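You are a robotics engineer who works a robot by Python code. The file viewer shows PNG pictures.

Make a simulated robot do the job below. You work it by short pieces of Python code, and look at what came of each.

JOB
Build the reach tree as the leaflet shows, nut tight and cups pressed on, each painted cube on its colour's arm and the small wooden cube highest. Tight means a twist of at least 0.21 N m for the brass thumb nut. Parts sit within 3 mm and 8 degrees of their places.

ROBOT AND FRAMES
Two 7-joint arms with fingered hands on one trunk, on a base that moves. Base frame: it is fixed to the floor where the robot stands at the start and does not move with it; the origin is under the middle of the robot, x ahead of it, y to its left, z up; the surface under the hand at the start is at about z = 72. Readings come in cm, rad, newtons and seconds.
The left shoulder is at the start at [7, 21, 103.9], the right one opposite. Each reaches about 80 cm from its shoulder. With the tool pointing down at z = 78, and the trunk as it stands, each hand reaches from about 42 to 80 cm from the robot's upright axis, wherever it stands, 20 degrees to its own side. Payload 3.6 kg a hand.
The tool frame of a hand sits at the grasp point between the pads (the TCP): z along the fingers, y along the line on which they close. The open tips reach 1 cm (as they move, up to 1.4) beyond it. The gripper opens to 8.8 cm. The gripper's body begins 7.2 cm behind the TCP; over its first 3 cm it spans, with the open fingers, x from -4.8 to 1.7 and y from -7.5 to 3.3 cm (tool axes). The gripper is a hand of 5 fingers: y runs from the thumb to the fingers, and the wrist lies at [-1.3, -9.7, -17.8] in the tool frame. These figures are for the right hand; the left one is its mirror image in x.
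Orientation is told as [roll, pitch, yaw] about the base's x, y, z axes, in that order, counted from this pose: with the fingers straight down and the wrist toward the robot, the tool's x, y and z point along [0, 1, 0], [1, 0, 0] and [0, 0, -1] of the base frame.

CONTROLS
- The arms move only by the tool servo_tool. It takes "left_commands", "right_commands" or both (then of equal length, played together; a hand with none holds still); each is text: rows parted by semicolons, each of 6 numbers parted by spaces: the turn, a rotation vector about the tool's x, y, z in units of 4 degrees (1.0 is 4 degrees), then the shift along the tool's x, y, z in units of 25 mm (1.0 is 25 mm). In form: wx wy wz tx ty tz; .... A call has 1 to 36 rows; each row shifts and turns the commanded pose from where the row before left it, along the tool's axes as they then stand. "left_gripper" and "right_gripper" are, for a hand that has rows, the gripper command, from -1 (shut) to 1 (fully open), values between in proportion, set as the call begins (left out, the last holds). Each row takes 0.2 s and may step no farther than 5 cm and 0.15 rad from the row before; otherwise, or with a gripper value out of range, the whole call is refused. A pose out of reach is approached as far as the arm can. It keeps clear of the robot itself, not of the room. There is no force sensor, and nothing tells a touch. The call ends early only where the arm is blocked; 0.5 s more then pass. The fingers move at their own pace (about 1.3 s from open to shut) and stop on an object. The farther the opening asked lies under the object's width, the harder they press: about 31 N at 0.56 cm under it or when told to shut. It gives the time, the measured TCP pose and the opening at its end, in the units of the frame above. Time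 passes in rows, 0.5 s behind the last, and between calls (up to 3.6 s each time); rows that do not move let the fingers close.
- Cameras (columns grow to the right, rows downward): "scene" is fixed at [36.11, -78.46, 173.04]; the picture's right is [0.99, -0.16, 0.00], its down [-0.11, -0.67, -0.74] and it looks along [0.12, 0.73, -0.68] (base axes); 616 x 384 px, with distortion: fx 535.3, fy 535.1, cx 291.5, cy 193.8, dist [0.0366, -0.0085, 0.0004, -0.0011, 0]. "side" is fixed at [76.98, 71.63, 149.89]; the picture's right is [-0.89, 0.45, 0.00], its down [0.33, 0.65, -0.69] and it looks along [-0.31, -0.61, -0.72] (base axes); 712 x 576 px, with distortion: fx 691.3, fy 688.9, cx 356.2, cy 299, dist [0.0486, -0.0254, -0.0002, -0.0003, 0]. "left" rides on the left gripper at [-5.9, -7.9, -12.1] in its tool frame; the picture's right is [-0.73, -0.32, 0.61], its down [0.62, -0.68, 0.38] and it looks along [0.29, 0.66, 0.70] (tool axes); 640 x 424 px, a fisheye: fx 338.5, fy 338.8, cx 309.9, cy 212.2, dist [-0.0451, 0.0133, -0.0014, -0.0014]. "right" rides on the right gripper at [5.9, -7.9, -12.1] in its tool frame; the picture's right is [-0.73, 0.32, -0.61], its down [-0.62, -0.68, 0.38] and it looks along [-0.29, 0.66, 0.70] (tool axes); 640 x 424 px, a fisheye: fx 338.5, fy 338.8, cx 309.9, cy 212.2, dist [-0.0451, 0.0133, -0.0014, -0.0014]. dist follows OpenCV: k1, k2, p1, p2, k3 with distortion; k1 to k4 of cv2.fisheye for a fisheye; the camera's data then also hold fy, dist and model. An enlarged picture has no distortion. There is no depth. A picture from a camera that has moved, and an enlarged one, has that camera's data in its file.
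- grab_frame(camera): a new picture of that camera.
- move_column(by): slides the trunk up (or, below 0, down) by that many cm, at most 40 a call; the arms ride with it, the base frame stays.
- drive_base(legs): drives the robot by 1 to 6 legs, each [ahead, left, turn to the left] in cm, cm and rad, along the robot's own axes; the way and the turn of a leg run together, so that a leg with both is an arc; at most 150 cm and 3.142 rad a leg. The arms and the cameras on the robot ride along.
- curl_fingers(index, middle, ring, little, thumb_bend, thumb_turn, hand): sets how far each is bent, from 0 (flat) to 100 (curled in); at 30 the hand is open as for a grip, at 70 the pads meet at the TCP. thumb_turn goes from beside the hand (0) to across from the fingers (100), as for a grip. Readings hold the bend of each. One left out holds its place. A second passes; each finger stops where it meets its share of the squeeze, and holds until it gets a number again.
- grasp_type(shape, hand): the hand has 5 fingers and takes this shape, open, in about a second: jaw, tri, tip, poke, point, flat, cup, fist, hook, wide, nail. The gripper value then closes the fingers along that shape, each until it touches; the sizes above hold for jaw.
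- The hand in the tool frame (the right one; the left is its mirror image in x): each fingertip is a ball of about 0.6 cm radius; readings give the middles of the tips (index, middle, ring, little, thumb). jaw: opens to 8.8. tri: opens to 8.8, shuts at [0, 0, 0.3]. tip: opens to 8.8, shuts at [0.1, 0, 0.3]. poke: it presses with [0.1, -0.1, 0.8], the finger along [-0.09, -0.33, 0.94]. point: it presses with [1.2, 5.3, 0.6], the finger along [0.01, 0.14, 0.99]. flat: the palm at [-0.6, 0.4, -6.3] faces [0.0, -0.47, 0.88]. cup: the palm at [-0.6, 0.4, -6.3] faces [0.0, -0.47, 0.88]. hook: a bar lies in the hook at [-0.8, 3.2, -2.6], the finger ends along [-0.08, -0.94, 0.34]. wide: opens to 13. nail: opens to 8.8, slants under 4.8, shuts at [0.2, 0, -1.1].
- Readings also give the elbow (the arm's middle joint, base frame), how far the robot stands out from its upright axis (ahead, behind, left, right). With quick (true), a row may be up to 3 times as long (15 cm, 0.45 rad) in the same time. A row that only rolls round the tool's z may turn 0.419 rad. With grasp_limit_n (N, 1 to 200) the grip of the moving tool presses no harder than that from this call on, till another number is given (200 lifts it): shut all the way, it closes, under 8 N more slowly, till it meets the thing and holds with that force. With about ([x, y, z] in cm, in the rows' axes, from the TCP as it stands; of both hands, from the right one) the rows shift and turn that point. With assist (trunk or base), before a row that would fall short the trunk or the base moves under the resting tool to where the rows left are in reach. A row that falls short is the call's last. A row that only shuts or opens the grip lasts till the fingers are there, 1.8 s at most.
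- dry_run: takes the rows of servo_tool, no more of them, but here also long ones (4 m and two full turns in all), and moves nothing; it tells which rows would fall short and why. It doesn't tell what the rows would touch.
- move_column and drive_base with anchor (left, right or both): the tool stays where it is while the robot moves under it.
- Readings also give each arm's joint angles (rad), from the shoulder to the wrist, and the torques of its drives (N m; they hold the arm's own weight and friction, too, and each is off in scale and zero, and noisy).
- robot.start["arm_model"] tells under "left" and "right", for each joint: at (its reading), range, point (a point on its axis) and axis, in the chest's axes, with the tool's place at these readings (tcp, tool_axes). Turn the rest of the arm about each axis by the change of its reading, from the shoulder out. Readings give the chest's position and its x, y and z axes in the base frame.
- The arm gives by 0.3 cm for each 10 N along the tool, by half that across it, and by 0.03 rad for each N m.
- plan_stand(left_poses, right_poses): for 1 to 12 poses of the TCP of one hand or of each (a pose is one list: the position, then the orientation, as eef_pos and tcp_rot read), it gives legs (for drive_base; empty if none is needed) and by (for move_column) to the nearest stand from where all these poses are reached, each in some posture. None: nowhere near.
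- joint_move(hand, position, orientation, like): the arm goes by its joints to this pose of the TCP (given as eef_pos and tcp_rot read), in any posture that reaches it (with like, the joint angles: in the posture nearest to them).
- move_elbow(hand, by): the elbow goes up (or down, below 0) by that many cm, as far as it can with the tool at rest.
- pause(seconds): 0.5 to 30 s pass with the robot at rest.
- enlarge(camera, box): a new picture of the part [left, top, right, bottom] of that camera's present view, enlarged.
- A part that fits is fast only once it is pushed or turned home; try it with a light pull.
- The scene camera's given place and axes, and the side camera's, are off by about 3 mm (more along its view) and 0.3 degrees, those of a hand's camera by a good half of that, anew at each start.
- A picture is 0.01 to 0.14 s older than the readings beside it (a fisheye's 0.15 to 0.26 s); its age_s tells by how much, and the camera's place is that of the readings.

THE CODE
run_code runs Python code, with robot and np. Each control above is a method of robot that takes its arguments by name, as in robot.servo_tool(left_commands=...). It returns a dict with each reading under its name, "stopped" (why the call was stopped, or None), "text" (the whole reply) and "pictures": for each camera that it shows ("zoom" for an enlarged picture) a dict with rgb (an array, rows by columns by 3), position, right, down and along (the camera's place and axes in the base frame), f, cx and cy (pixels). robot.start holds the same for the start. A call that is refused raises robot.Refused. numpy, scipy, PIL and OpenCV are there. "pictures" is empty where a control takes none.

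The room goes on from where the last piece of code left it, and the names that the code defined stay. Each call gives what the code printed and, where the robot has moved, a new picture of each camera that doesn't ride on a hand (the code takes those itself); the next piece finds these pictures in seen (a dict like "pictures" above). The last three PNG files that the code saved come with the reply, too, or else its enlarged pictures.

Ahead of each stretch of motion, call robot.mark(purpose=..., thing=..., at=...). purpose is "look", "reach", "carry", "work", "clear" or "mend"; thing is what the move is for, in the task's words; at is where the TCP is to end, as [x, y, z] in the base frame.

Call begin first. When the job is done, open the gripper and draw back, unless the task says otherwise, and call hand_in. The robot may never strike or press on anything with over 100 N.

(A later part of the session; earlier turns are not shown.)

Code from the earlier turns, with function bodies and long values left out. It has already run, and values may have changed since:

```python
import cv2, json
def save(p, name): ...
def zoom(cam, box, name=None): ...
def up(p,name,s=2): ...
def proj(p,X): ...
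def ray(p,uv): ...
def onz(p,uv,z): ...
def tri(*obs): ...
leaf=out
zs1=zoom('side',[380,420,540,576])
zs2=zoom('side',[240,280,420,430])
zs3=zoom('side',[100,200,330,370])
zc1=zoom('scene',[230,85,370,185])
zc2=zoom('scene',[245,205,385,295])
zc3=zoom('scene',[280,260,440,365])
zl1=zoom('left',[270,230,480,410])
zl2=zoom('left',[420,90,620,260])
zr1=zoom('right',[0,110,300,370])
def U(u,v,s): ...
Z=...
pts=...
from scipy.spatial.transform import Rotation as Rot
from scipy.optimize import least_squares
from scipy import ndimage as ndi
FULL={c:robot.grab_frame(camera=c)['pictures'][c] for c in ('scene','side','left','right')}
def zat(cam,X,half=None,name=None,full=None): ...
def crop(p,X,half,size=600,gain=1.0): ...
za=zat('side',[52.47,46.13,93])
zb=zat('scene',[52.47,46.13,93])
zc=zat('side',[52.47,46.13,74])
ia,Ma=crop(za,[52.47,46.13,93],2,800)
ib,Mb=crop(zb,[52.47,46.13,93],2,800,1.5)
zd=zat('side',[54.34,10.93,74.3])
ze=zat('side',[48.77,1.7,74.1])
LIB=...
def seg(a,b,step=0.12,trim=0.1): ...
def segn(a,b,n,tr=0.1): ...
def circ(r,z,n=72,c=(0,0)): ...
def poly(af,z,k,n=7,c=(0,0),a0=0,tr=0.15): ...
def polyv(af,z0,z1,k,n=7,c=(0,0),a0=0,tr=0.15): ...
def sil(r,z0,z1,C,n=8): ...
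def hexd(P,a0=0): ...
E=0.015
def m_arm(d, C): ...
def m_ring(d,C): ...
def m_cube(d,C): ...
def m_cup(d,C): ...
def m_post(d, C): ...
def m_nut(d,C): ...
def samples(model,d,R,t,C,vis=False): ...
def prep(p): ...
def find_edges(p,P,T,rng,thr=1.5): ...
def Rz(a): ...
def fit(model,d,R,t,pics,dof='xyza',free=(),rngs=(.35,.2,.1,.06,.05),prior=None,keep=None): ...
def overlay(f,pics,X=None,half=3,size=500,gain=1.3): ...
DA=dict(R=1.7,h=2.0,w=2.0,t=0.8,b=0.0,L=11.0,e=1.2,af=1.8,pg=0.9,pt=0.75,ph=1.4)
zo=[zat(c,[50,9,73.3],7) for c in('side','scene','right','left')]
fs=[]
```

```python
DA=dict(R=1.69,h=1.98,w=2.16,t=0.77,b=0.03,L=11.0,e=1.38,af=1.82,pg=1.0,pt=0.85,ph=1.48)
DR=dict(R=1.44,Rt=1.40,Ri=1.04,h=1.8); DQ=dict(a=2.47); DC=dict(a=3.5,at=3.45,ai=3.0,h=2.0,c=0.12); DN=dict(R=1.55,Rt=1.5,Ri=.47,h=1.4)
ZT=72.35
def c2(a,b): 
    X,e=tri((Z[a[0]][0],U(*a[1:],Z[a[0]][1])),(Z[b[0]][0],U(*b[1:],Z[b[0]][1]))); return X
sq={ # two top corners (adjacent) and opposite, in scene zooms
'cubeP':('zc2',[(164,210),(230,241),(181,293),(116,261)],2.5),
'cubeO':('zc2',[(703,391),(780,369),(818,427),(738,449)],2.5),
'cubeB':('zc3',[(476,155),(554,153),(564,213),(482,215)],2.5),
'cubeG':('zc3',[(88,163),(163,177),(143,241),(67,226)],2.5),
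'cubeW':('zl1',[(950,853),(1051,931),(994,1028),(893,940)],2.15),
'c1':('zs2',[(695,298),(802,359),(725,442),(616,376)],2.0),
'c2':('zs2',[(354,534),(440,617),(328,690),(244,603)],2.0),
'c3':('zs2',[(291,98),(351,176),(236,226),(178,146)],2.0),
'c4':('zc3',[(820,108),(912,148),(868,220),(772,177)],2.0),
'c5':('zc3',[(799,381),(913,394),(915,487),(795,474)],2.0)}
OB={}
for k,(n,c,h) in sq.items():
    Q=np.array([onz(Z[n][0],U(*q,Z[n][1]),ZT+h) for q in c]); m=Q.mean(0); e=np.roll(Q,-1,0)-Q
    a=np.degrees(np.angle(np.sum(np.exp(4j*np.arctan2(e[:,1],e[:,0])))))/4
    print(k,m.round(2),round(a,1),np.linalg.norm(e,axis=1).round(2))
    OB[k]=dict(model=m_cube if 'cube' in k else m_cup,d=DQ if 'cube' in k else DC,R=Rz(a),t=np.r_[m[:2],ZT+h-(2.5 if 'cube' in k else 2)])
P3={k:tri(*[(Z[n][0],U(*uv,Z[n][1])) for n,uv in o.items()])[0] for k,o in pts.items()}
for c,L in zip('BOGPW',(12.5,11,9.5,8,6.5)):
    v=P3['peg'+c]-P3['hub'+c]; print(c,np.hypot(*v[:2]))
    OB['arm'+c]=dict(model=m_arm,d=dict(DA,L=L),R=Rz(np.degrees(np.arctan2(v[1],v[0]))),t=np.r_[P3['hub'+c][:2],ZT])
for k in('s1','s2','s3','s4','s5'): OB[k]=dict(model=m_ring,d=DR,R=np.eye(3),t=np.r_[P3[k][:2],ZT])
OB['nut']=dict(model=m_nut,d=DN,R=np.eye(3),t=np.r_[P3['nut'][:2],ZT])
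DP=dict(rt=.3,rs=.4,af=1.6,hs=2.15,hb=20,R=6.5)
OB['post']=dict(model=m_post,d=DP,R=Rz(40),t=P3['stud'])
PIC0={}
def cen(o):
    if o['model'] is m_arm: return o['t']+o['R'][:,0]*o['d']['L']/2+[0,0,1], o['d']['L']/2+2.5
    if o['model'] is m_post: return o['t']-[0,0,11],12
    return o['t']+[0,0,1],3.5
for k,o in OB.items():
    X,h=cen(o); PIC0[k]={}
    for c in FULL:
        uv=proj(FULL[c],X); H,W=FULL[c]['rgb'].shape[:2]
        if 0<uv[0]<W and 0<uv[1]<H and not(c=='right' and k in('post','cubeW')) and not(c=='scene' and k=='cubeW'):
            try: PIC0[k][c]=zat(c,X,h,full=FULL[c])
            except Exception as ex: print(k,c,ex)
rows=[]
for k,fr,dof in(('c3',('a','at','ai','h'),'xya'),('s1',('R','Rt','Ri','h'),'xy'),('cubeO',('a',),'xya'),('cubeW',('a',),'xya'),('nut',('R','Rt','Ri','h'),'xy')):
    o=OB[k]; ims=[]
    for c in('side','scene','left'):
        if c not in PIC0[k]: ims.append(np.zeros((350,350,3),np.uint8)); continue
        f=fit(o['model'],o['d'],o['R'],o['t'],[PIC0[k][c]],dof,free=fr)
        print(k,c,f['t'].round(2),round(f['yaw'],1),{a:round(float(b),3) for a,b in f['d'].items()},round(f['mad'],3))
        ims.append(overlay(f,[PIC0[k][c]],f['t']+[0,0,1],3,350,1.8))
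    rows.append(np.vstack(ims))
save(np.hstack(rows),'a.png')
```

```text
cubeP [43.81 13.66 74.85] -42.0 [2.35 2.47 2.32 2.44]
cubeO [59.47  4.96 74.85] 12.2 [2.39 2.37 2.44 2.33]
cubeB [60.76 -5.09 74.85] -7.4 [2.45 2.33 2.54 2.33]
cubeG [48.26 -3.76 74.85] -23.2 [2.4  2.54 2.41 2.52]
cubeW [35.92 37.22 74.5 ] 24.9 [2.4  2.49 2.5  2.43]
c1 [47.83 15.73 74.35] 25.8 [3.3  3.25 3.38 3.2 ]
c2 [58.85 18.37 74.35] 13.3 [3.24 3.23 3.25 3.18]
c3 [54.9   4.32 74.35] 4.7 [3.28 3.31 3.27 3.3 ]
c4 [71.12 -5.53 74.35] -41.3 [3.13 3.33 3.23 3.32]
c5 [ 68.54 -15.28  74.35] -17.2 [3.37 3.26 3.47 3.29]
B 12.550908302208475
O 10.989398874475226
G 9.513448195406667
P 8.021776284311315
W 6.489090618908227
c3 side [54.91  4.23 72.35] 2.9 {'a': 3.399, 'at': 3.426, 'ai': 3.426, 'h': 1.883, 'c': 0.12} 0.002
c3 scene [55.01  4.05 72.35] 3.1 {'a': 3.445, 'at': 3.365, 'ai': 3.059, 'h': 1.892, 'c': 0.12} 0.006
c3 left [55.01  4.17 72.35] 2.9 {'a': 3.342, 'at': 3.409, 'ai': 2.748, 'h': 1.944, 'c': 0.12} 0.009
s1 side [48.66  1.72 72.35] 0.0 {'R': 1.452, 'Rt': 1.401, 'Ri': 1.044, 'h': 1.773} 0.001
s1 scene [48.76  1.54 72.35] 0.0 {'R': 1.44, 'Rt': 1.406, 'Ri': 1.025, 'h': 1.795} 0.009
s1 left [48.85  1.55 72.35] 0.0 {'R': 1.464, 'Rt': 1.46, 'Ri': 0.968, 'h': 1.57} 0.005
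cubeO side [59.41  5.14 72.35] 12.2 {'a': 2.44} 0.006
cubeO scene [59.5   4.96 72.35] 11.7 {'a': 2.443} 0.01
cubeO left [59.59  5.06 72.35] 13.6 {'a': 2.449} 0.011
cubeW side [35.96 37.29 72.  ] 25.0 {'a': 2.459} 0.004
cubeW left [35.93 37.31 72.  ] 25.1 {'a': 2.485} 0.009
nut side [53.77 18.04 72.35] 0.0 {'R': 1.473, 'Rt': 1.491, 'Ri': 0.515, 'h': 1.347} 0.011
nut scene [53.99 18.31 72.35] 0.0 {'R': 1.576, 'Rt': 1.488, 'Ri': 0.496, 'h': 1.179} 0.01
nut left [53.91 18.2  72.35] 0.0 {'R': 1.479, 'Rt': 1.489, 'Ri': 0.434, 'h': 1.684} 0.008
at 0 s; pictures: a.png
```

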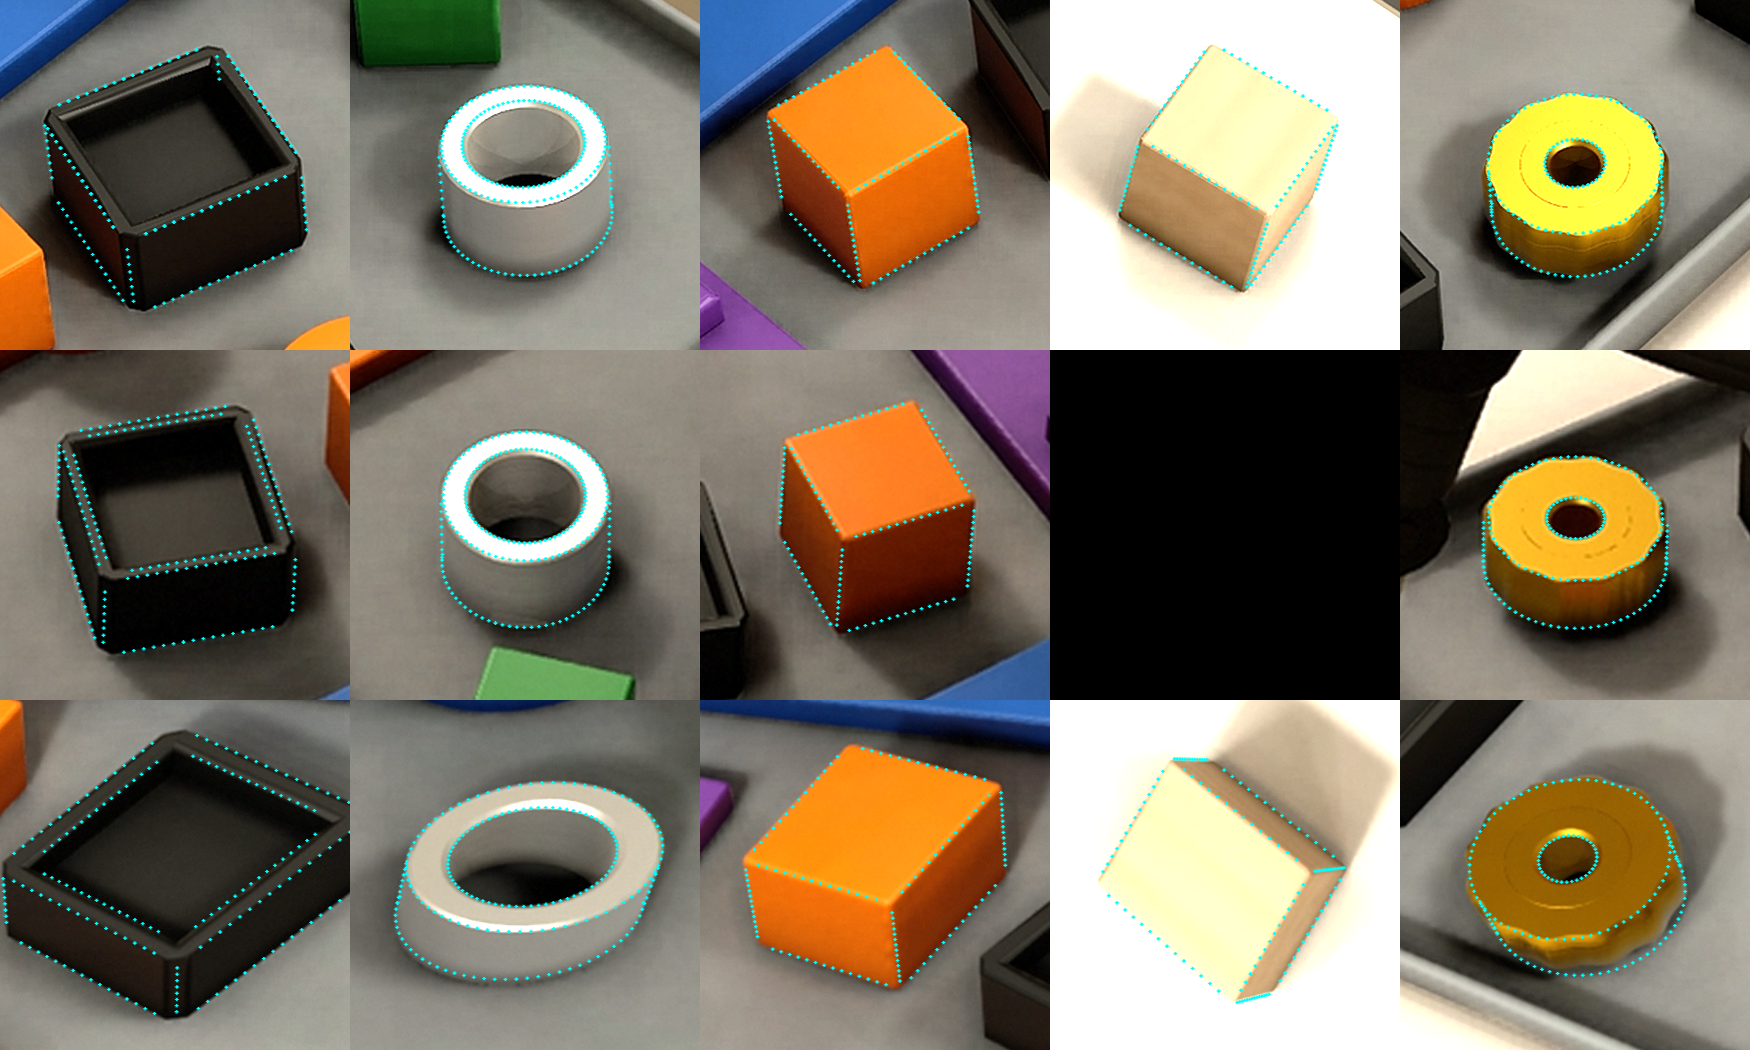

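```python
DQ['a']=2.45; DC.update(a=3.41,at=3.40,ai=3.0,h=1.89); DR.update(R=1.447,Rt=1.402,Ri=1.04,h=1.79); DN.update(R=1.57,Rt=1.49,Ri=.5,h=1.3)
OB['cubeW']['t'][2]=72
# post first
for c in('side','scene'):
    p=PIC0['post'][c]
best=[]
for a in range(0,60,6):
    f=fit(m_post,DP,Rz(a),P3['stud']+[-.05,0,0],[za],'xya',rngs=(.2,.1,.05)); best.append((f['mad'],f['yaw']))
print(sorted(best)[:4])
a=sorted(best)[0][1]
f=fit(m_post,DP,Rz(a),P3['stud']+[-.05,0,0],[za,zc],'xya',free=('hs','hb','R','af','rt','rs'))
print(f['t'],f['yaw'],f['d'],f['mad'])
g=fit(m_post,f['d'],f['R'],P3['stud'],[zb,PIC0['post']['scene']],'xya')
print(g['t'],g['yaw'],g['mad'])
save(np.hstack([overlay(f,[za],f['t']-[0,0,1],2.5,600),overlay(f,[PIC0['post']['side']],f['t']-[0,0,14],10,600),overlay(g,[zb],g['t']-[0,0,1],2.5,600)]),'a.png')
```

```text
[(0.0034891987021487022, 60.561738788156134), (0.0035904919661582974, 0.6705448808991572), (0.0036712031509341346, 0.646211358729742), (0.003752491390326373, 0.8438603785403244)]
[52.38789366 46.1613064  94.04217885] 74.83599624274171 {'rt': np.float64(0.2968224504534307), 'rs': np.float64(0.39689738525365065), 'af': np.float64(1.7416259392490876), 'hs': np.float64(2.0245874752438957), 'hb': np.float64(20.766696502575265), 'R': np.float64(6.522407064159555)} 0.008075727512254478
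[52.553688   46.08103256 94.04217885] 59.40312877473484 0.015794454523521875
at 0 s; pictures: a.png
```

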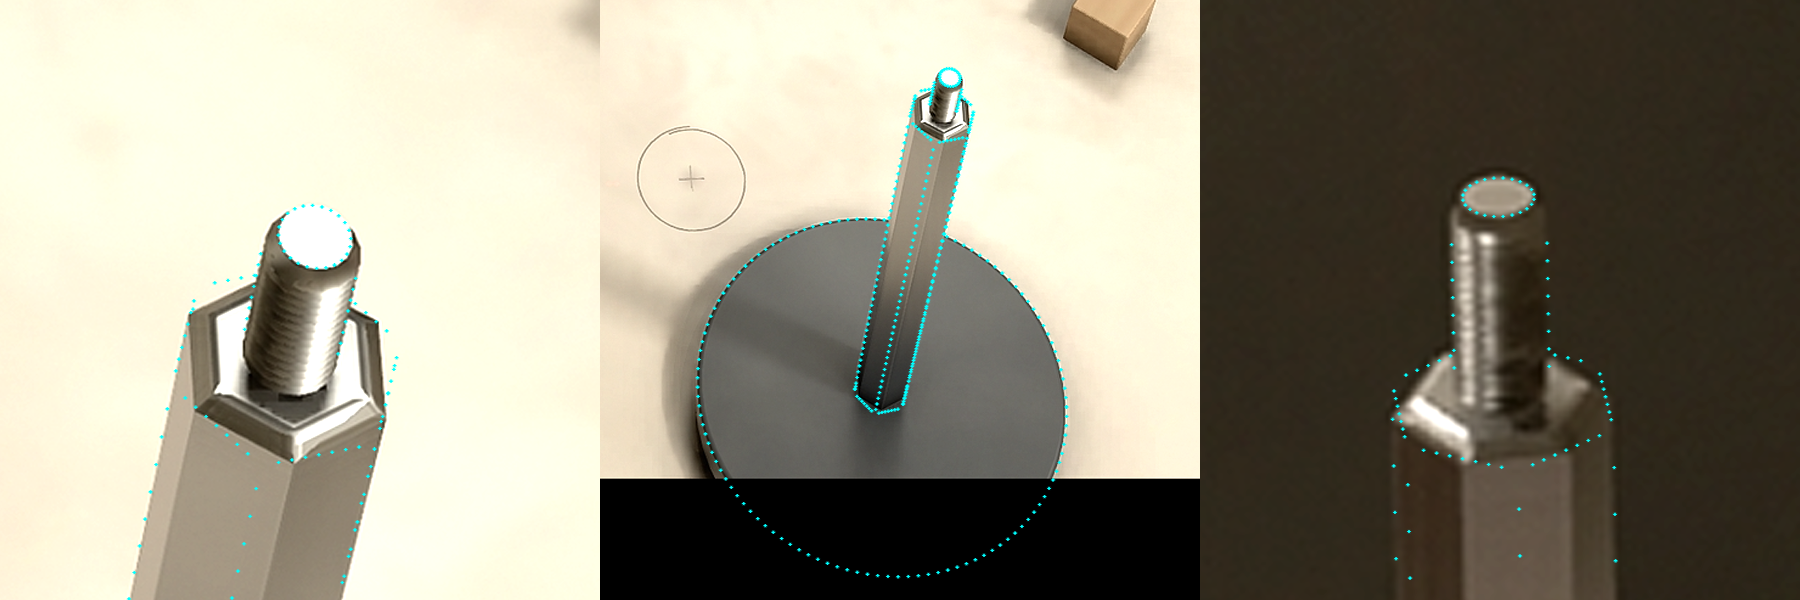

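```python
def uncrop(M,q): return (np.array(q,float)-M[:,2])/M[0,0]
for zz in (91.7,91.8,91.9):
    Q=onz(za,uncrop(Ma,[(232,418),(243,580),(408,667),(560,592),(551,431)]),zz)
    c=(Q[0]+Q[3])/4+(Q[1]+Q[4])/4
    print(zz,c,np.linalg.norm(Q-c,axis=1).round(3),np.degrees(np.arctan2(*(Q-c)[:,1::-1].T)).round(1)%60)
a=(np.degrees(np.arctan2(*(Q-c)[:,1::-1].T))%60).mean()-30
DP.update(hb=20.6)
f=fit(m_post,DP,Rz(a),[52.39,46.16,94.04],[za,zc],'xyarp',free=('hs','hb','R','af','rt','rs'),rngs=(.15,.1,.06,.05))
print(f['t'],f['yaw'],f['d'],f['mad'],f['R'][:,2])
g=fit(m_post,f['d'],f['R'],P3['stud']+[.08,-.05,0],[zb,PIC0['post']['scene']],'xya',rngs=(.15,.1,.06,.05))
print(g['t'],g['yaw'],g['mad'])
save(np.hstack([overlay(f,[za],f['t']-[0,0,1],2.5,600),overlay(f,[PIC0['post']['side']],f['t']-[0,0,14],10,600),overlay(g,[zb],g['t']-[0,0,1],2.5,600)]),'a.png')
```

```text
91.7 [52.25841911 46.04613051 91.7       ] [0.931 0.928 0.921 0.918 0.937] [0.5 0.5 0.4 0.3 0. ]
91.8 [52.30090335 46.0900966  91.8       ] [0.929 0.926 0.919 0.917 0.936] [0.5 0.5 0.4 0.3 0. ]
91.9 [52.3433876 46.1340627 91.9      ] [0.928 0.925 0.918 0.915 0.934] [0.5 0.5 0.4 0.3 0. ]
[52.37947046 46.16539031 94.04      ] -29.562431216153556 {'rt': np.float64(0.29594073717410263), 'rs': np.float64(0.39699245013594375), 'af': np.float64(1.6023208022341229), 'hs': np.float64(2.067361403114237), 'hb': np.float64(21.014778491260426), 'R': np.float64(6.526559033572103)} 0.0026796748752686496 [0.0026315  0.00476401 0.99998519]
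[52.57435679 46.11737728 94.04217885] -29.301984164221814 0.015355843416714752
at 0 s; pictures: a.png
```

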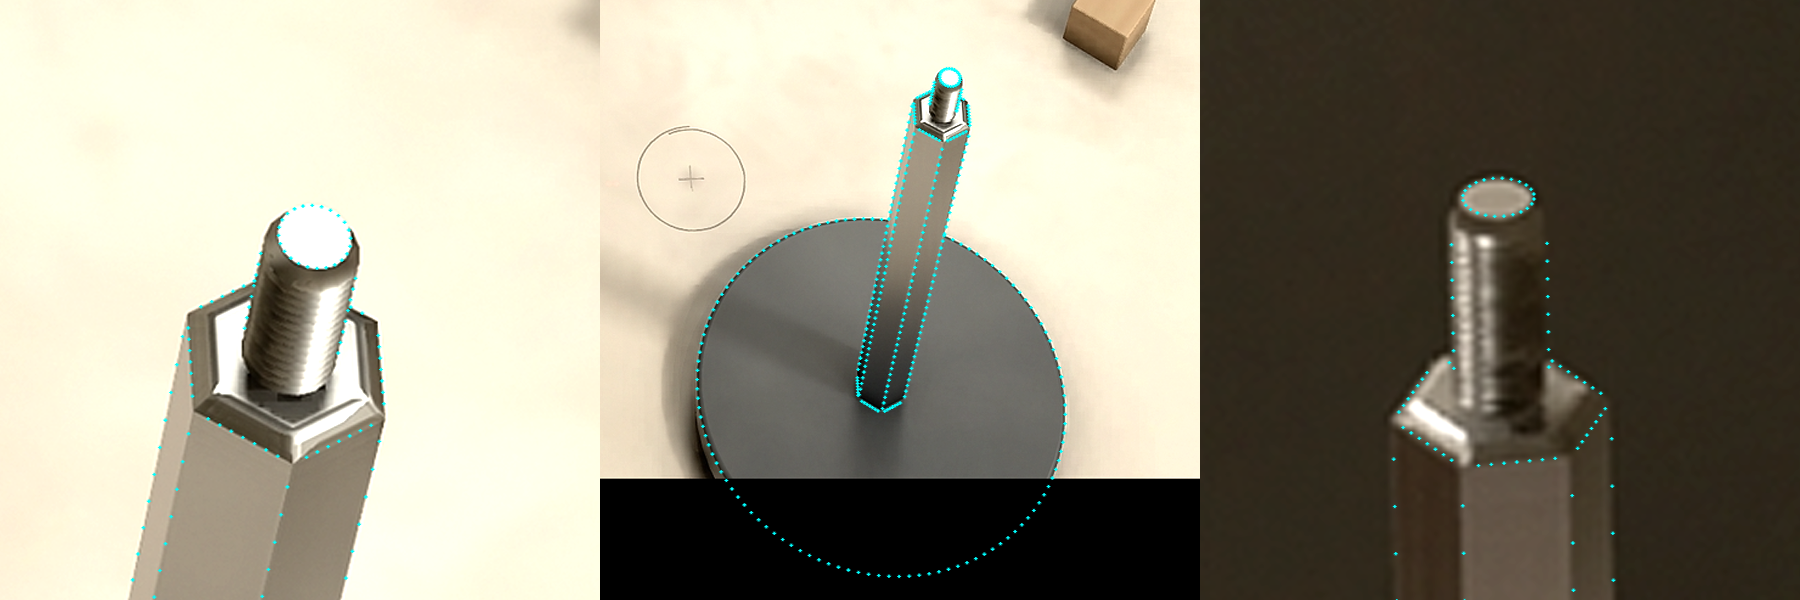

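```python
DP.update(hs=2.08,hb=20.7,R=6.5,af=1.6)
OB['post']['R']=Rz(30.4)
CORR={c:np.zeros(6) for c in FULL}
def corr(p,v=None):
    v=CORR[p['cam']] if v is None else v
    raw=p.get('raw') or {k:p[k] for k in('position','right','down','along')}
    A=np.c_[raw['right'],raw['down'],raw['along']]; u,_,vt=np.linalg.svd(A); A=u@vt
    B=A@Rot.from_rotvec(v[3:6]).as_matrix()
    q=dict(p); q.update(raw=raw,position=raw['position']+A@v[:3],right=B[:,0],down=B[:,1],along=B[:,2])
    return q
OBS=[]  # (object key, raw picture, matches)
for k,o in OB.items():
    for c,p in PIC0[k].items():
        if k=='post':
            if c=='left': continue
            ps={'side':[za,zc],'scene':[zb,p]}[c]
            f=fit(o['model'],o['d'],o['R'],o['t'],ps,'xyarp' if c=='side' else 'xyarp',rngs=(.2,.15,.1,.06,.05),free=('hb',) if c=='side' else ())
        else:
            f=fit(o['model'],o['d'],o['R'],o['t'],[p],'xy' if o['model'] in(m_ring,m_nut) else 'xya')
        for m in f['M']: OBS.append((k,m,f['mad']))
        print(k,c,(f['t']-o['t']).round(2),round(f['mad'],3),end=' | ')
    print()
keys=list(OB); cams=list(CORR)
def unp(x):
    C={c:x[6*i:6*i+6]*[1,1,1,.01,.01,.01] for i,c in enumerate(cams)}; y=x[24:]; O={}
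    for i,k in enumerate(keys):
        o=OB[k]; v=y[3*i:3*i+3]; dz={'post':y[-2],'cubeW':y[-3]}.get(k,y[-1])
        d=dict(o['d']); 
        if k=='post': d['hb']+=y[-4]
        O[k]=dict(model=o['model'],d=d,R=Rz(v[2]*10)@o['R'],t=o['t']+[v[0],v[1],dz])
    return C,O
def res(x):
    C,O=unp(x); out=[]
    for k,(p,ok,e,n,w,sc),mad in OBS:
        o=O[k]; q=corr(p,C[p['cam']])
        out.append(((proj(q,samples(o['model'],o['d'],o['R'],o['t'],q['position'])[ok])-e)*n).sum(1)/sc*w*(2 if k=='post' else 1))
    pr=[]
    for i,c in enumerate(cams):
        s=np.array([.25,.25,.4,.4,.4,.4])*(1 if c in('scene','side') else .55); pr.append(x[6*i:6*i+6]/s*0.02)
    return np.concatenate(out+pr+[x[24:]*.001])
import time; t0=time.time()
x=np.zeros(24+3*len(keys)+4)
# sparse jacobian
from scipy.sparse import lil_matrix
N=len(res(x)); Sp=lil_matrix((N,len(x)),dtype=int); r0=0
for k,m,_ in OBS:
    n=len(m[2]); i=cams.index(m[0]['cam']); j=keys.index(k)
    Sp[r0:r0+n,6*i:6*i+6]=1; Sp[r0:r0+n,24+3*j:27+3*j]=1; Sp[r0:r0+n,-4:]=1; r0+=n
for i in range(len(x)): Sp[r0+i,i]=1
from scipy.optimize._numdiff import approx_derivative, group_columns
grp=group_columns(Sp)
for it in range(8):
    r=res(x); J=approx_derivative(res,x,sparsity=(Sp,grp),method='2-point').toarray()
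    w=np.ones(N); w[:r0]=1/np.sqrt(1+(r[:r0]/(0.1 if it<2 else .02))**2)
    x-=np.linalg.lstsq(J*w[:,None],r*w,rcond=None)[0]
print(time.time()-t0,np.median(abs(res(x)[:r0])))
C,O=unp(x)
for c in C: print(c,C[c][:3].round(2),np.degrees(C[c][3:]).round(2))
for k,o in O.items(): print(k,o['t'].round(2),round(np.degrees(np.arctan2(o['R'][1,0],o['R'][0,0])),1))
print(O['post']['d'])
```

```text
cubeP scene [-0.01  0.09  0.  ] 0.011 | cubeP side [-0.11  0.35  0.  ] 0.007 | cubeP left [-0.01  0.33  0.  ] 0.007 | 
cubeO scene [0.03 0.01 0.  ] 0.011 | cubeO side [-0.05  0.2   0.  ] 0.007 | cubeO left [0.12 0.1  0.  ] 0.011 | cubeO right [0.26 0.3  0.  ] 0.005 | 
cubeB scene [ 0. -0.  0.] 0.01 | cubeB side [-0.07  0.09  0.  ] 0.011 | cubeB left [ 0.11 -0.02  0.  ] 0.014 | cubeB right [0.27 0.24 0.  ] 0.006 | 
cubeG scene [-0.02  0.09  0.  ] 0.01 | cubeG side [-0.13  0.22  0.  ] 0.012 | cubeG left [0.02 0.09 0.  ] 0.006 | cubeG right [0.18 0.32 0.  ] 0.009 | 
cubeW side [0.03 0.07 0.  ] 0.003 | cubeW left [0.   0.06 0.  ] 0.004 | 
c1 scene [ 0.07 -0.39  0.  ] 0.012 | c1 side [-0.03 -0.09  0.  ] 0.008 | c1 left [ 0.07 -0.14  0.  ] 0.01 | 
c2 scene [ 0.14 -0.35  0.  ] 0.011 | c2 side [ 0.05 -0.04  0.  ] 0.009 | c2 left [ 0.22 -0.09  0.  ] 0.006 | c2 right [0.32 0.1  0.  ] 0.007 | 
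c3 scene [ 0.1  -0.29  0.  ] 0.009 | c3 side [ 0.   -0.08  0.  ] 0.008 | c3 left [ 0.15 -0.18  0.  ] 0.005 | c3 right [-0.08  0.    0.  ] 0.006 | 
c4 scene [0.03 0.08 0.  ] 0.01 | c4 side [-0.05  0.19  0.  ] 0.007 | c4 left [0.18 0.09 0.  ] 0.011 | c4 right [0.21 0.18 0.  ] 0.01 | 
c5 scene [0.02 0.01 0.  ] 0.011 | c5 side [-0.09  0.05  0.  ] 0.011 | c5 left [ 0.14 -0.08  0.  ] 0.01 | c5 right [0.28 0.03 0.  ] 0.013 | 
armB scene [-0.   -0.16  0.  ] 0.012 | armB side [-0.1  -0.03  0.  ] 0.015 | armB left [ 0.07 -0.16  0.  ] 0.02 | armB right [0.2  0.07 0.  ] 0.008 | 
armO scene [ 0.   -0.22  0.  ] 0.011 | armO side [-0.09  0.02  0.  ] 0.014 | armO left [ 0.05 -0.04  0.  ] 0.018 | armO right [0.18 0.15 0.  ] 0.007 | 
armG scene [-0.02 -0.15  0.  ] 0.017 | armG side [-0.11 -0.09  0.  ] 0.012 | armG left [ 0.07 -0.22  0.  ] 0.02 | armG right [0.23 0.02 0.  ] 0.007 | 
armP scene [ 0.   -0.24  0.  ] 0.011 | armP side [-0.06  0.02  0.  ] 0.01 | armP left [ 0.13 -0.04  0.  ] 0.013 | armP right [0.22 0.17 0.  ] 0.008 | 
armW scene [-0.04 -0.19  0.  ] 0.017 | armW side [-0.13 -0.15  0.  ] 0.016 | armW left [ 0.14 -0.33  0.  ] 0.033 | armW right [ 0.25 -0.05  0.  ] 0.011 | 
s1 scene [-0.   -0.16  0.  ] 0.01 | s1 side [-0.1   0.03  0.  ] 0.006 | s1 left [ 0.04 -0.09  0.  ] 0.008 | s1 right [0.18 0.12 0.  ] 0.006 | 
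s2 scene [-0.01 -0.12  0.  ] 0.01 | s2 side [-0.1  -0.02  0.  ] 0.006 | s2 left [ 0.09 -0.16  0.  ] 0.006 | s2 right [0.24 0.08 0.  ] 0.007 | 
s3 scene [-0.01 -0.11  0.  ] 0.01 | s3 side [-0.11 -0.02  0.  ] 0.007 | s3 left [ 0.05 -0.17  0.  ] 0.007 | s3 right [0.21 0.07 0.  ] 0.006 | 
s4 scene [ 0.01 -0.11  0.  ] 0.01 | s4 side [-0.07  0.03  0.  ] 0.005 | s4 left [0.05 0.02 0.  ] 0.011 | s4 right [0.33 0.17 0.  ] 0.008 | 
s5 scene [ 0.02 -0.12  0.  ] 0.01 | s5 side [-0.09 -0.08  0.  ] 0.006 | s5 left [ 0.04 -0.07  0.  ] 0.013 | s5 right [0.24 0.1  0.  ] 0.016 | 
nut scene [0.02 0.01 0.  ] 0.012 | nut side [-0.2  -0.18  0.  ] 0.016 | nut left [ 0.2  -0.08  0.  ] 0.014 | nut right [0.21 0.32 0.  ] 0.012 | 
post scene [ 0.09 -0.    0.  ] 0.012 | post side [-0.09  0.03  0.  ] 0.004 | 
5.000525712966919 0.011378796535341528
scene [ 0.36  0.27 -0.39] [ 0.29 -0.15  0.09]
side [-0.11 -0.16 -0.41] [-0.11  0.02 -0.05]
left [-0.02  0.13  0.06] [ 0.1  -0.13 -0.02]
right [-0.02  0.02 -0.13] [-0.08  0.01  0.09]
cubeP [43.85 14.17 72.48] -43.1
cubeO [59.59  5.28 72.48] 12.6
cubeB [60.87 -4.83 72.48] -6.3
cubeG [48.3  -3.4  72.48] -24.6
cubeW [36.   37.41 72.05] 24.9
c1 [47.94 15.77 72.48] 26.2
c2 [59.07 18.46 72.48] 12.2
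c3 [55.07  4.36 72.48] 3.1
c4 [71.28 -5.2  72.48] -40.0
c5 [ 68.65 -15.08  72.48] -16.9
armB [52.9  -2.32 72.48] 22.3
armO [54.4  11.09 72.48] -154.5
armG [ 55.45 -11.65  72.48] 21.6
armP [60.97 14.24 72.48] -70.7
armW [ 63.53 -16.77  72.48] -163.0
s1 [48.82  1.86 72.48] -0.2
s2 [55.63 -5.85 72.48] 1.4
s3 [50.91 -8.01 72.48] 1.0
s4 [69.71 -0.46 72.48] -5.9
s5 [ 73.59 -11.02  72.48] 4.0
nut [53.99 18.36 72.48] -26.1
post [52.62 46.43 94.52] 30.3
{'rt': 0.3, 'rs': 0.4, 'af': 1.6, 'hs': 2.08, 'hb': np.float64(20.789201774006244), 'R': 6.5}
at 0 s; pictures: none, as the robot has not moved
```

```python
for c in C: CORR[c]=C[c].copy()
OB0={k:dict(o) for k,o in OB.items()}; OB=O
R0=np.array([[0,1,0],[1,0,0],[0,0,-1.]]).T
def rotm(rpy): return Rot.from_euler('xyz',rpy).as_matrix()@R0
ST=dict(robot.start)
def pose(h,st=None):
    st=st or ST; return np.array(st[h+'_eef_pos'],float),rotm(st[h+'_tcp_rot'])
def axes_img(p,h,half=11,size=800,gain=2,Xl=(0,-1,-6)):
    t,R=pose(h); im,M=crop(p,t+R@np.array(Xl,float),half,size,gain)
    def px(X): return tuple((proj(p,t+R@np.array(X,float))@M[:,:2].T+M[:,2]).round().astype(int).tolist())
    for z in range(0,-16,-1): cv2.circle(im,px([0,0,z]),3 if z%5 else 5,(255,255,0),-1)
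    s=1 if h=='right' else -1
    for z in range(0,20): cv2.circle(im,px([s*z*.5,0,.3-z*.866]),3,(0,255,0),-1)
    for q in ST[h+'_fingertips']: cv2.circle(im,px(q),3,(255,0,0),-1)
    return im
out=[]
for h in('right','left'):
    t,R=pose(h); row=[]
    for c in('side','scene'):
        p=corr(zat(c,t+R@[0,-1,-6],11)); row.append(axes_img(p,h))
    save(np.hstack(row),'a.png' if h=='right' else 'b.png')
```

```text
at 0 s; pictures: a.png, b.png
```

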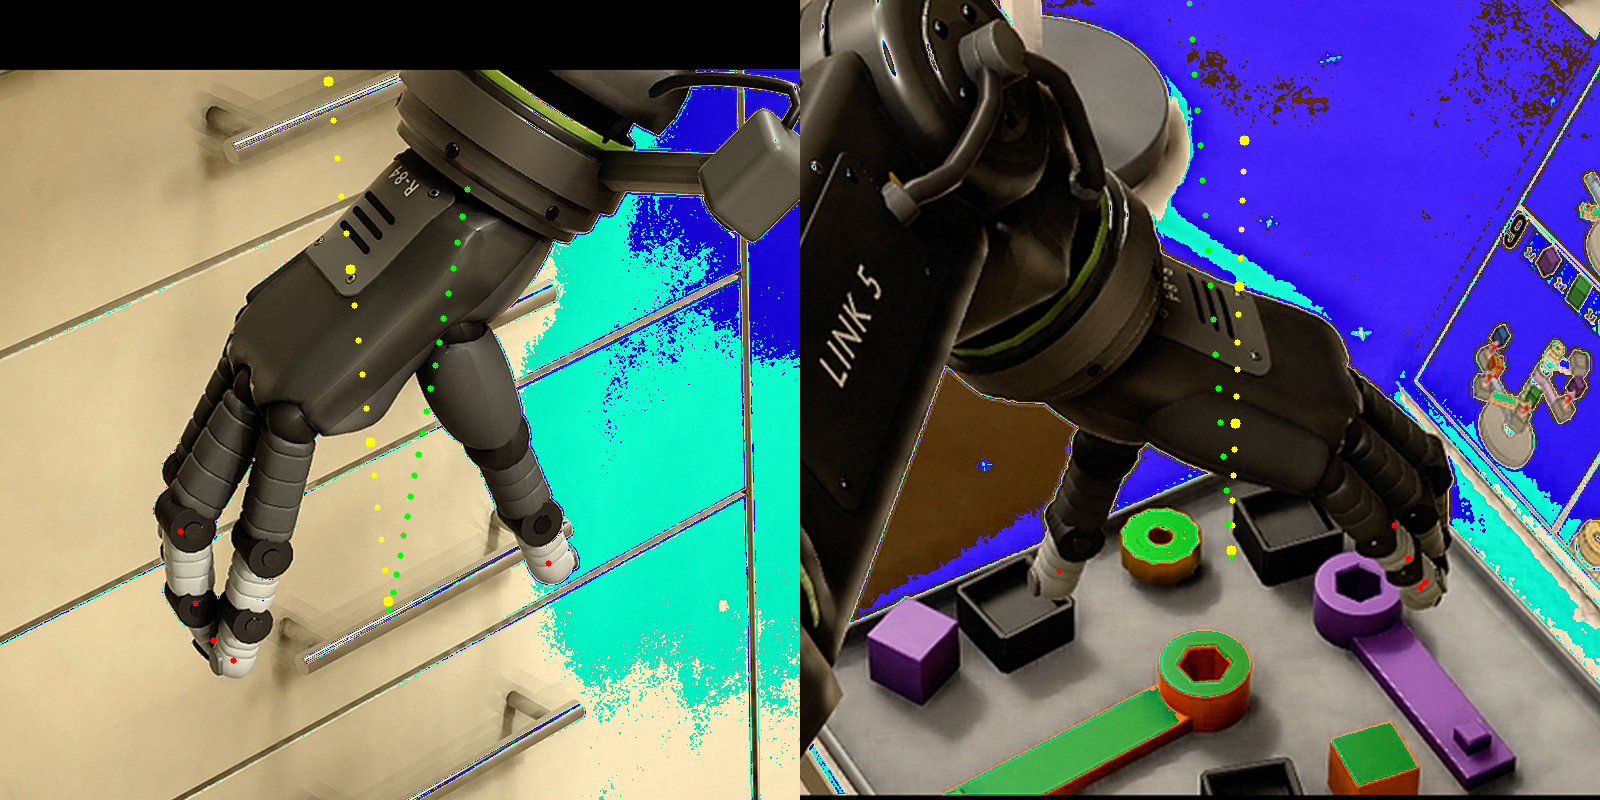

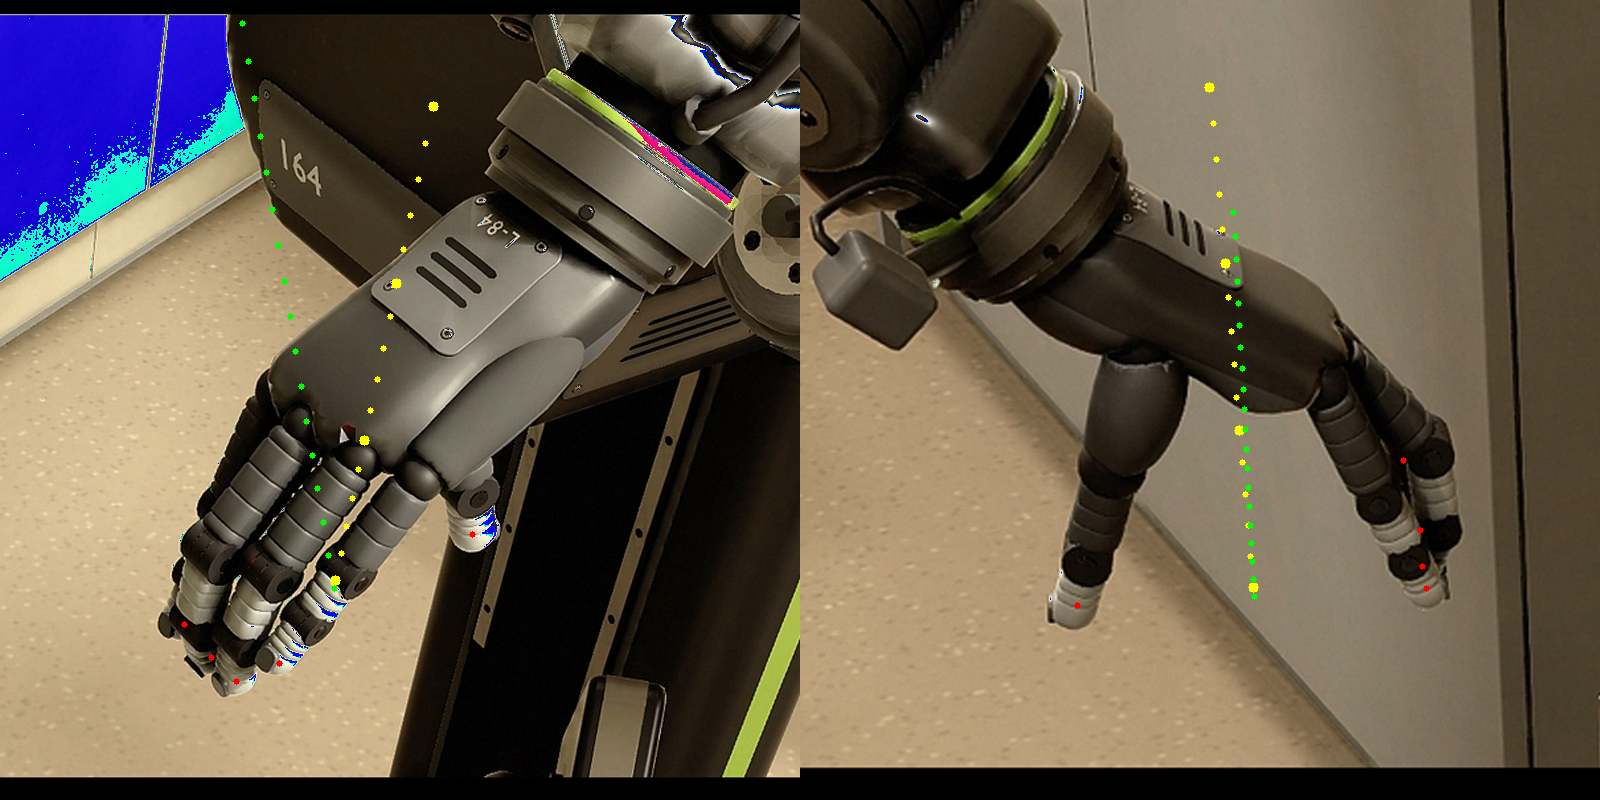

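```python
_crop=crop
def crop(p,X,half,size=600,gain=1.0): return _crop(p,X,half,size,float(gain))
AM=robot.start['arm_model']
def rod(a,th):
    K=np.array([[0,-a[2],a[1]],[a[2],0,-a[0]],[-a[1],a[0],0]]); return np.eye(3)+np.sin(th)*K+(1-np.cos(th))*K@K
KM={h:dict(at=np.array(m['at']),lo=np.array(m['range'])[:,0],hi=np.array(m['range'])[:,1],P=np.array(m['point']),A=np.array(m['axis'])/np.linalg.norm(m['axis'],axis=1,keepdims=True),t=np.array(m['tcp']),R=Rot.from_matrix(np.array(m['tool_axes']).T).as_matrix()) for h,m in AM.items()}
def fk(h,q):
    m=KM[h];R=np.eye(3);t=np.zeros(3);Ps=[];As=[]
    for i in range(7):
        Ps.append(R@m['P'][i]+t);As.append(R@m['A'][i])
        r=rod(m['A'][i],q[i]-m['at'][i]);t=t+R@(m['P'][i]-r@m['P'][i]);R=R@r
    return R@m['t']+t,R@m['R'],np.array(Ps),np.array(As)
def lg(R):
    return Rot.from_matrix(R).as_rotvec()
def ik(h,t,R,q0,mg=0.08,it=40):
    m=KM[h];q=np.array(q0,float);lo=m['lo']+mg;hi=m['hi']-mg;mid=(lo+hi)/2;hr=(hi-lo)/2
    for k in range(it):
        tt,RR,P,A=fk(h,q);e=np.r_[(t-tt)/30,lg(R@RR.T)]
        J=np.r_[np.cross(A,tt-P).T/30,A.T]
        u=(q-mid)/hr;W=1/(1+3*u**8);Jp=(W[:,None]*J.T)@np.linalg.inv((J*W)@J.T+1e-3*np.eye(6))
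        dq=Jp@e+((np.eye(7)-Jp@J)@(-u**5*0.25) if k<it-8 else 0)
        q=np.clip(q+dq*min(1,0.4/max(1e-9,abs(dq).max())),lo,hi)
    tt,RR,P,A=fk(h,q)
    return q,np.linalg.norm(t-tt)+30*np.linalg.norm(lg(R@RR.T)),P
def ori(yaw,tilt=0,h='right',pitch=0):
    # tilt>0: the index side rises (hand leans to the little finger's side); pitch>0: the wrist sinks toward the robot
    s=1 if h=='right' else -1
    return Rz(yaw)@Rot.from_euler('x',s*tilt,degrees=True).as_matrix()@Rot.from_euler('y',-pitch,degrees=True).as_matrix()@R0
print(ori(0,28).T@[0,0,1], ori(0,28)@[-1.3,-9.7,-17.8], ori(0,0,pitch=20)@[-1.3,-9.7,-17.8])
def yawrange(h,X,tilt,stand,y0=20):
    c=np.array([stand[0]+.5,stand[1],stand[3]]);Rb=Rz(stand[2]);t=Rb.T@(np.array(X)-c)
    q,e,P=ik(h,t,Rb.T@ori(y0,tilt,h),KM[h]['at'],it=80)
    if e>.3: return None
    out=[]
    for s in(-1,1):
        qq=q;y=y0
        while abs(y-y0)<200:
            q2,e,P=ik(h,t,Rb.T@ori(y+s*10,tilt,h),qq,it=20)
            if e>.3:break
            qq=q2;y+=s*10
        out.append(y)
    return out
for stand in[(0,20,0,104),(0,20,0,115),(8,20,0,115),(8,20,0,125),(8,30,0,120),(12,20,0,125)]:
    print(stand,[yawrange('right',X,28,stand) for X in([52.6,46.4,95],[52.6,46.4,76],[53,-2,74],[63.5,-17,74],[73.6,-11,74],[55,11,74])])
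```

```text
[ 0.46947156  0.         -0.88294759] [-9.7        -9.50442569 15.10615412] [-15.20297697  -1.3         13.40893326]
(0, 20, 0, 104) [[-10, 50], [-10, 40], [-50, 70], [-100, 20], None, [-40, 80]]
(0, 20, 0, 115) [[-10, 50], [10, 20], [-90, 70], None, None, [-70, 70]]
(8, 20, 0, 115) [[-10, 70], [-10, 60], [-90, 100], [-120, 30], None, [-70, 100]]
(8, 20, 0, 125) [[-10, 70], [10, 20], [-100, 80], None, None, [-90, 80]]
(8, 30, 0, 120) [[-30, 100], [-40, 80], [-110, 70], None, None, [-90, 90]]
(12, 20, 0, 125) [[-10, 80], [0, 40], [-100, 100], [-150, 20], None, [-90, 100]]
at 0 s; pictures: none, as the robot has not moved
```

```python
for k,p in FULL.items(): p['cam']=k
Sc=corr(FULL['scene']); Sd=corr(FULL['side'])
print('table',onz(Sc,[(191,167),(334,120),(508,281),(329,382)],72).round(1), onz(Sd,[(632,472)],72).round(1))
print('foot',onz(Sc,[(230,322),(280,306)],3).round(1))
print('base scene',onz(Sc,[(90,350),(150,342),(185,343),(197,355),(203,380)],20).round(1))
print('base side',onz(Sd,[(415,320),(510,284),(620,360),(632,400),(600,440)],20).round(1))
print('leaflet',tri((Sc,(390,103)),(Sd,(128,417))), onz(Sd,[(275,462),(152,574)],72).round(1), onz(Sc,[(435,307)],72).round(1))
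# top view map
def topview(p,z,x0=10,x1=110,y0=-40,y1=85,s=9):
    X,Y=np.meshgrid(np.arange(x1,x0,-1/s),np.arange(y1,y0,-1/s),indexing='ij')
    uv=proj(p,np.stack([X,Y,np.full_like(X,z)],-1)).astype(np.float32)
    return cv2.remap(p['rgb'],uv[...,0],uv[...,1],cv2.INTER_CUBIC)
save(np.clip(topview(Sd,73)*.6+topview(Sc,73)*.7,0,255).astype(np.uint8),'a.png')
up(np.clip(zoom('scene',[60,230,400,384])['rgb']*2.2,0,255).astype(np.uint8),'b.png',2)
```

```text
table [[ 26.2  47.7  72. ]
 [ 73.5  64.8  72. ]
 [ 99.6  -7.5  72. ]
 [ 52.3 -25.9  72. ]] [26.3 48.  72. ]
foot [[31.7 39.6  3. ]
 [51.2 43.7  3. ]]
base scene [[-12.7  24.7  20. ]
 [  6.   24.4  20. ]
 [ 17.2  22.2  20. ]
 [ 20.9  17.2  20. ]
 [ 22.5   8.3  20. ]]
base side [[ 11.2 -25.   20. ]
 [-17.7 -24.7  20. ]
 [-25.8   8.1  20. ]
 [-20.3  18.3  20. ]
 [ -6.8  23.2  20. ]]
leaflet (array([79.33471282, 31.90945419, 98.71538041]), [0.01899886055073826, 0.018998860550757973]) [[65.7 26.5 72. ]
 [83.3 33.3 72. ]] [ 79.9 -11.9  72. ]
at 0 s; pictures: a.png, b.png
```

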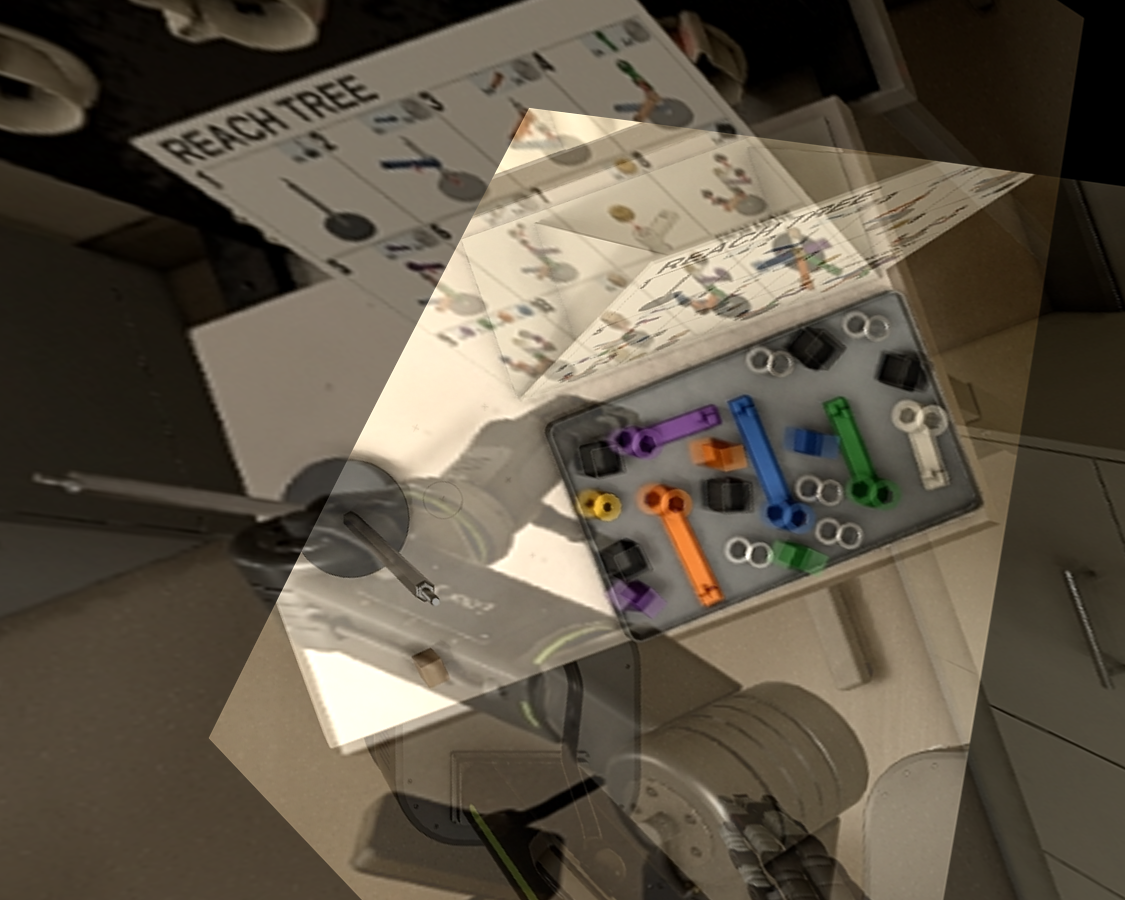

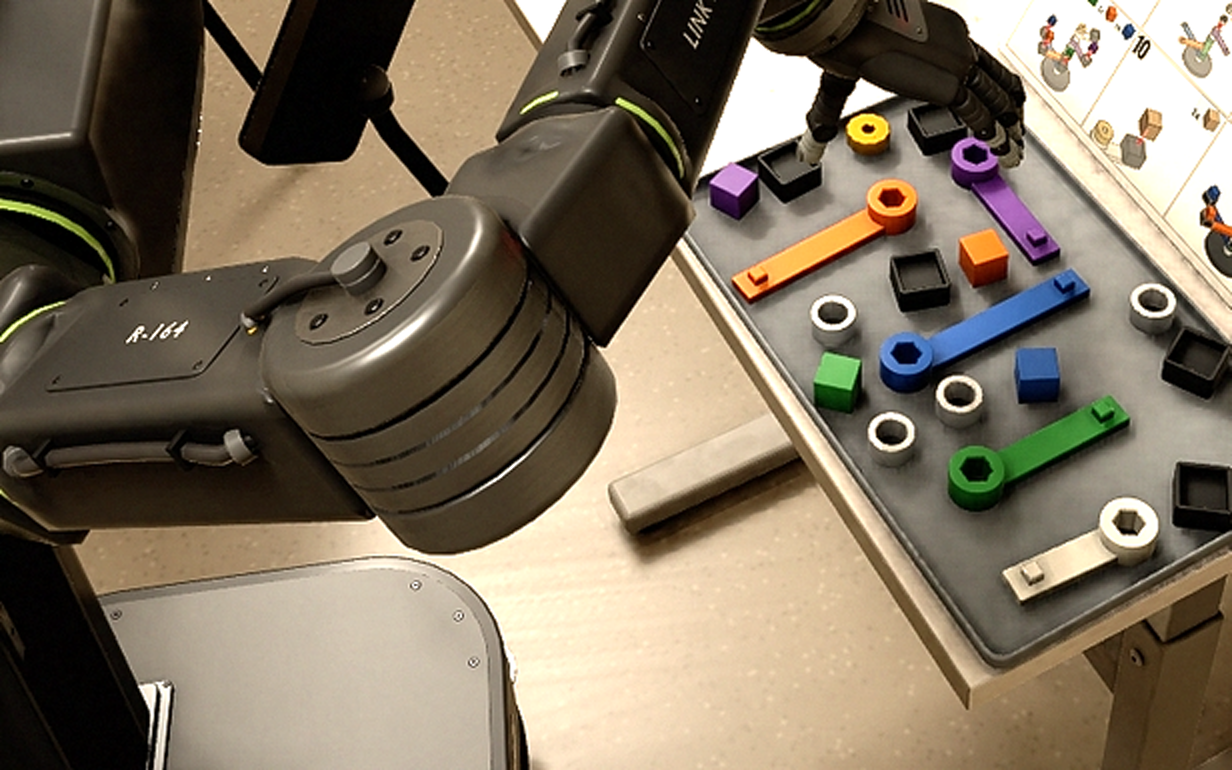

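```python
def gam(im,g=.6): return (255*(im/255.)**g).astype(np.uint8)
p1=zoom('scene',[0,0,300,260]); up(gam(p1['rgb']),'a.png',2)
p2=zoom('side',[390,150,712,470]); up(gam(p2['rgb']),'b.png',1.6)
up(gam(np.hstack([FULL['left']['rgb'],FULL['right']['rgb']])),'c.png',1.5)
```

```text
at 0 s; pictures: a.png, b.png, c.png
```

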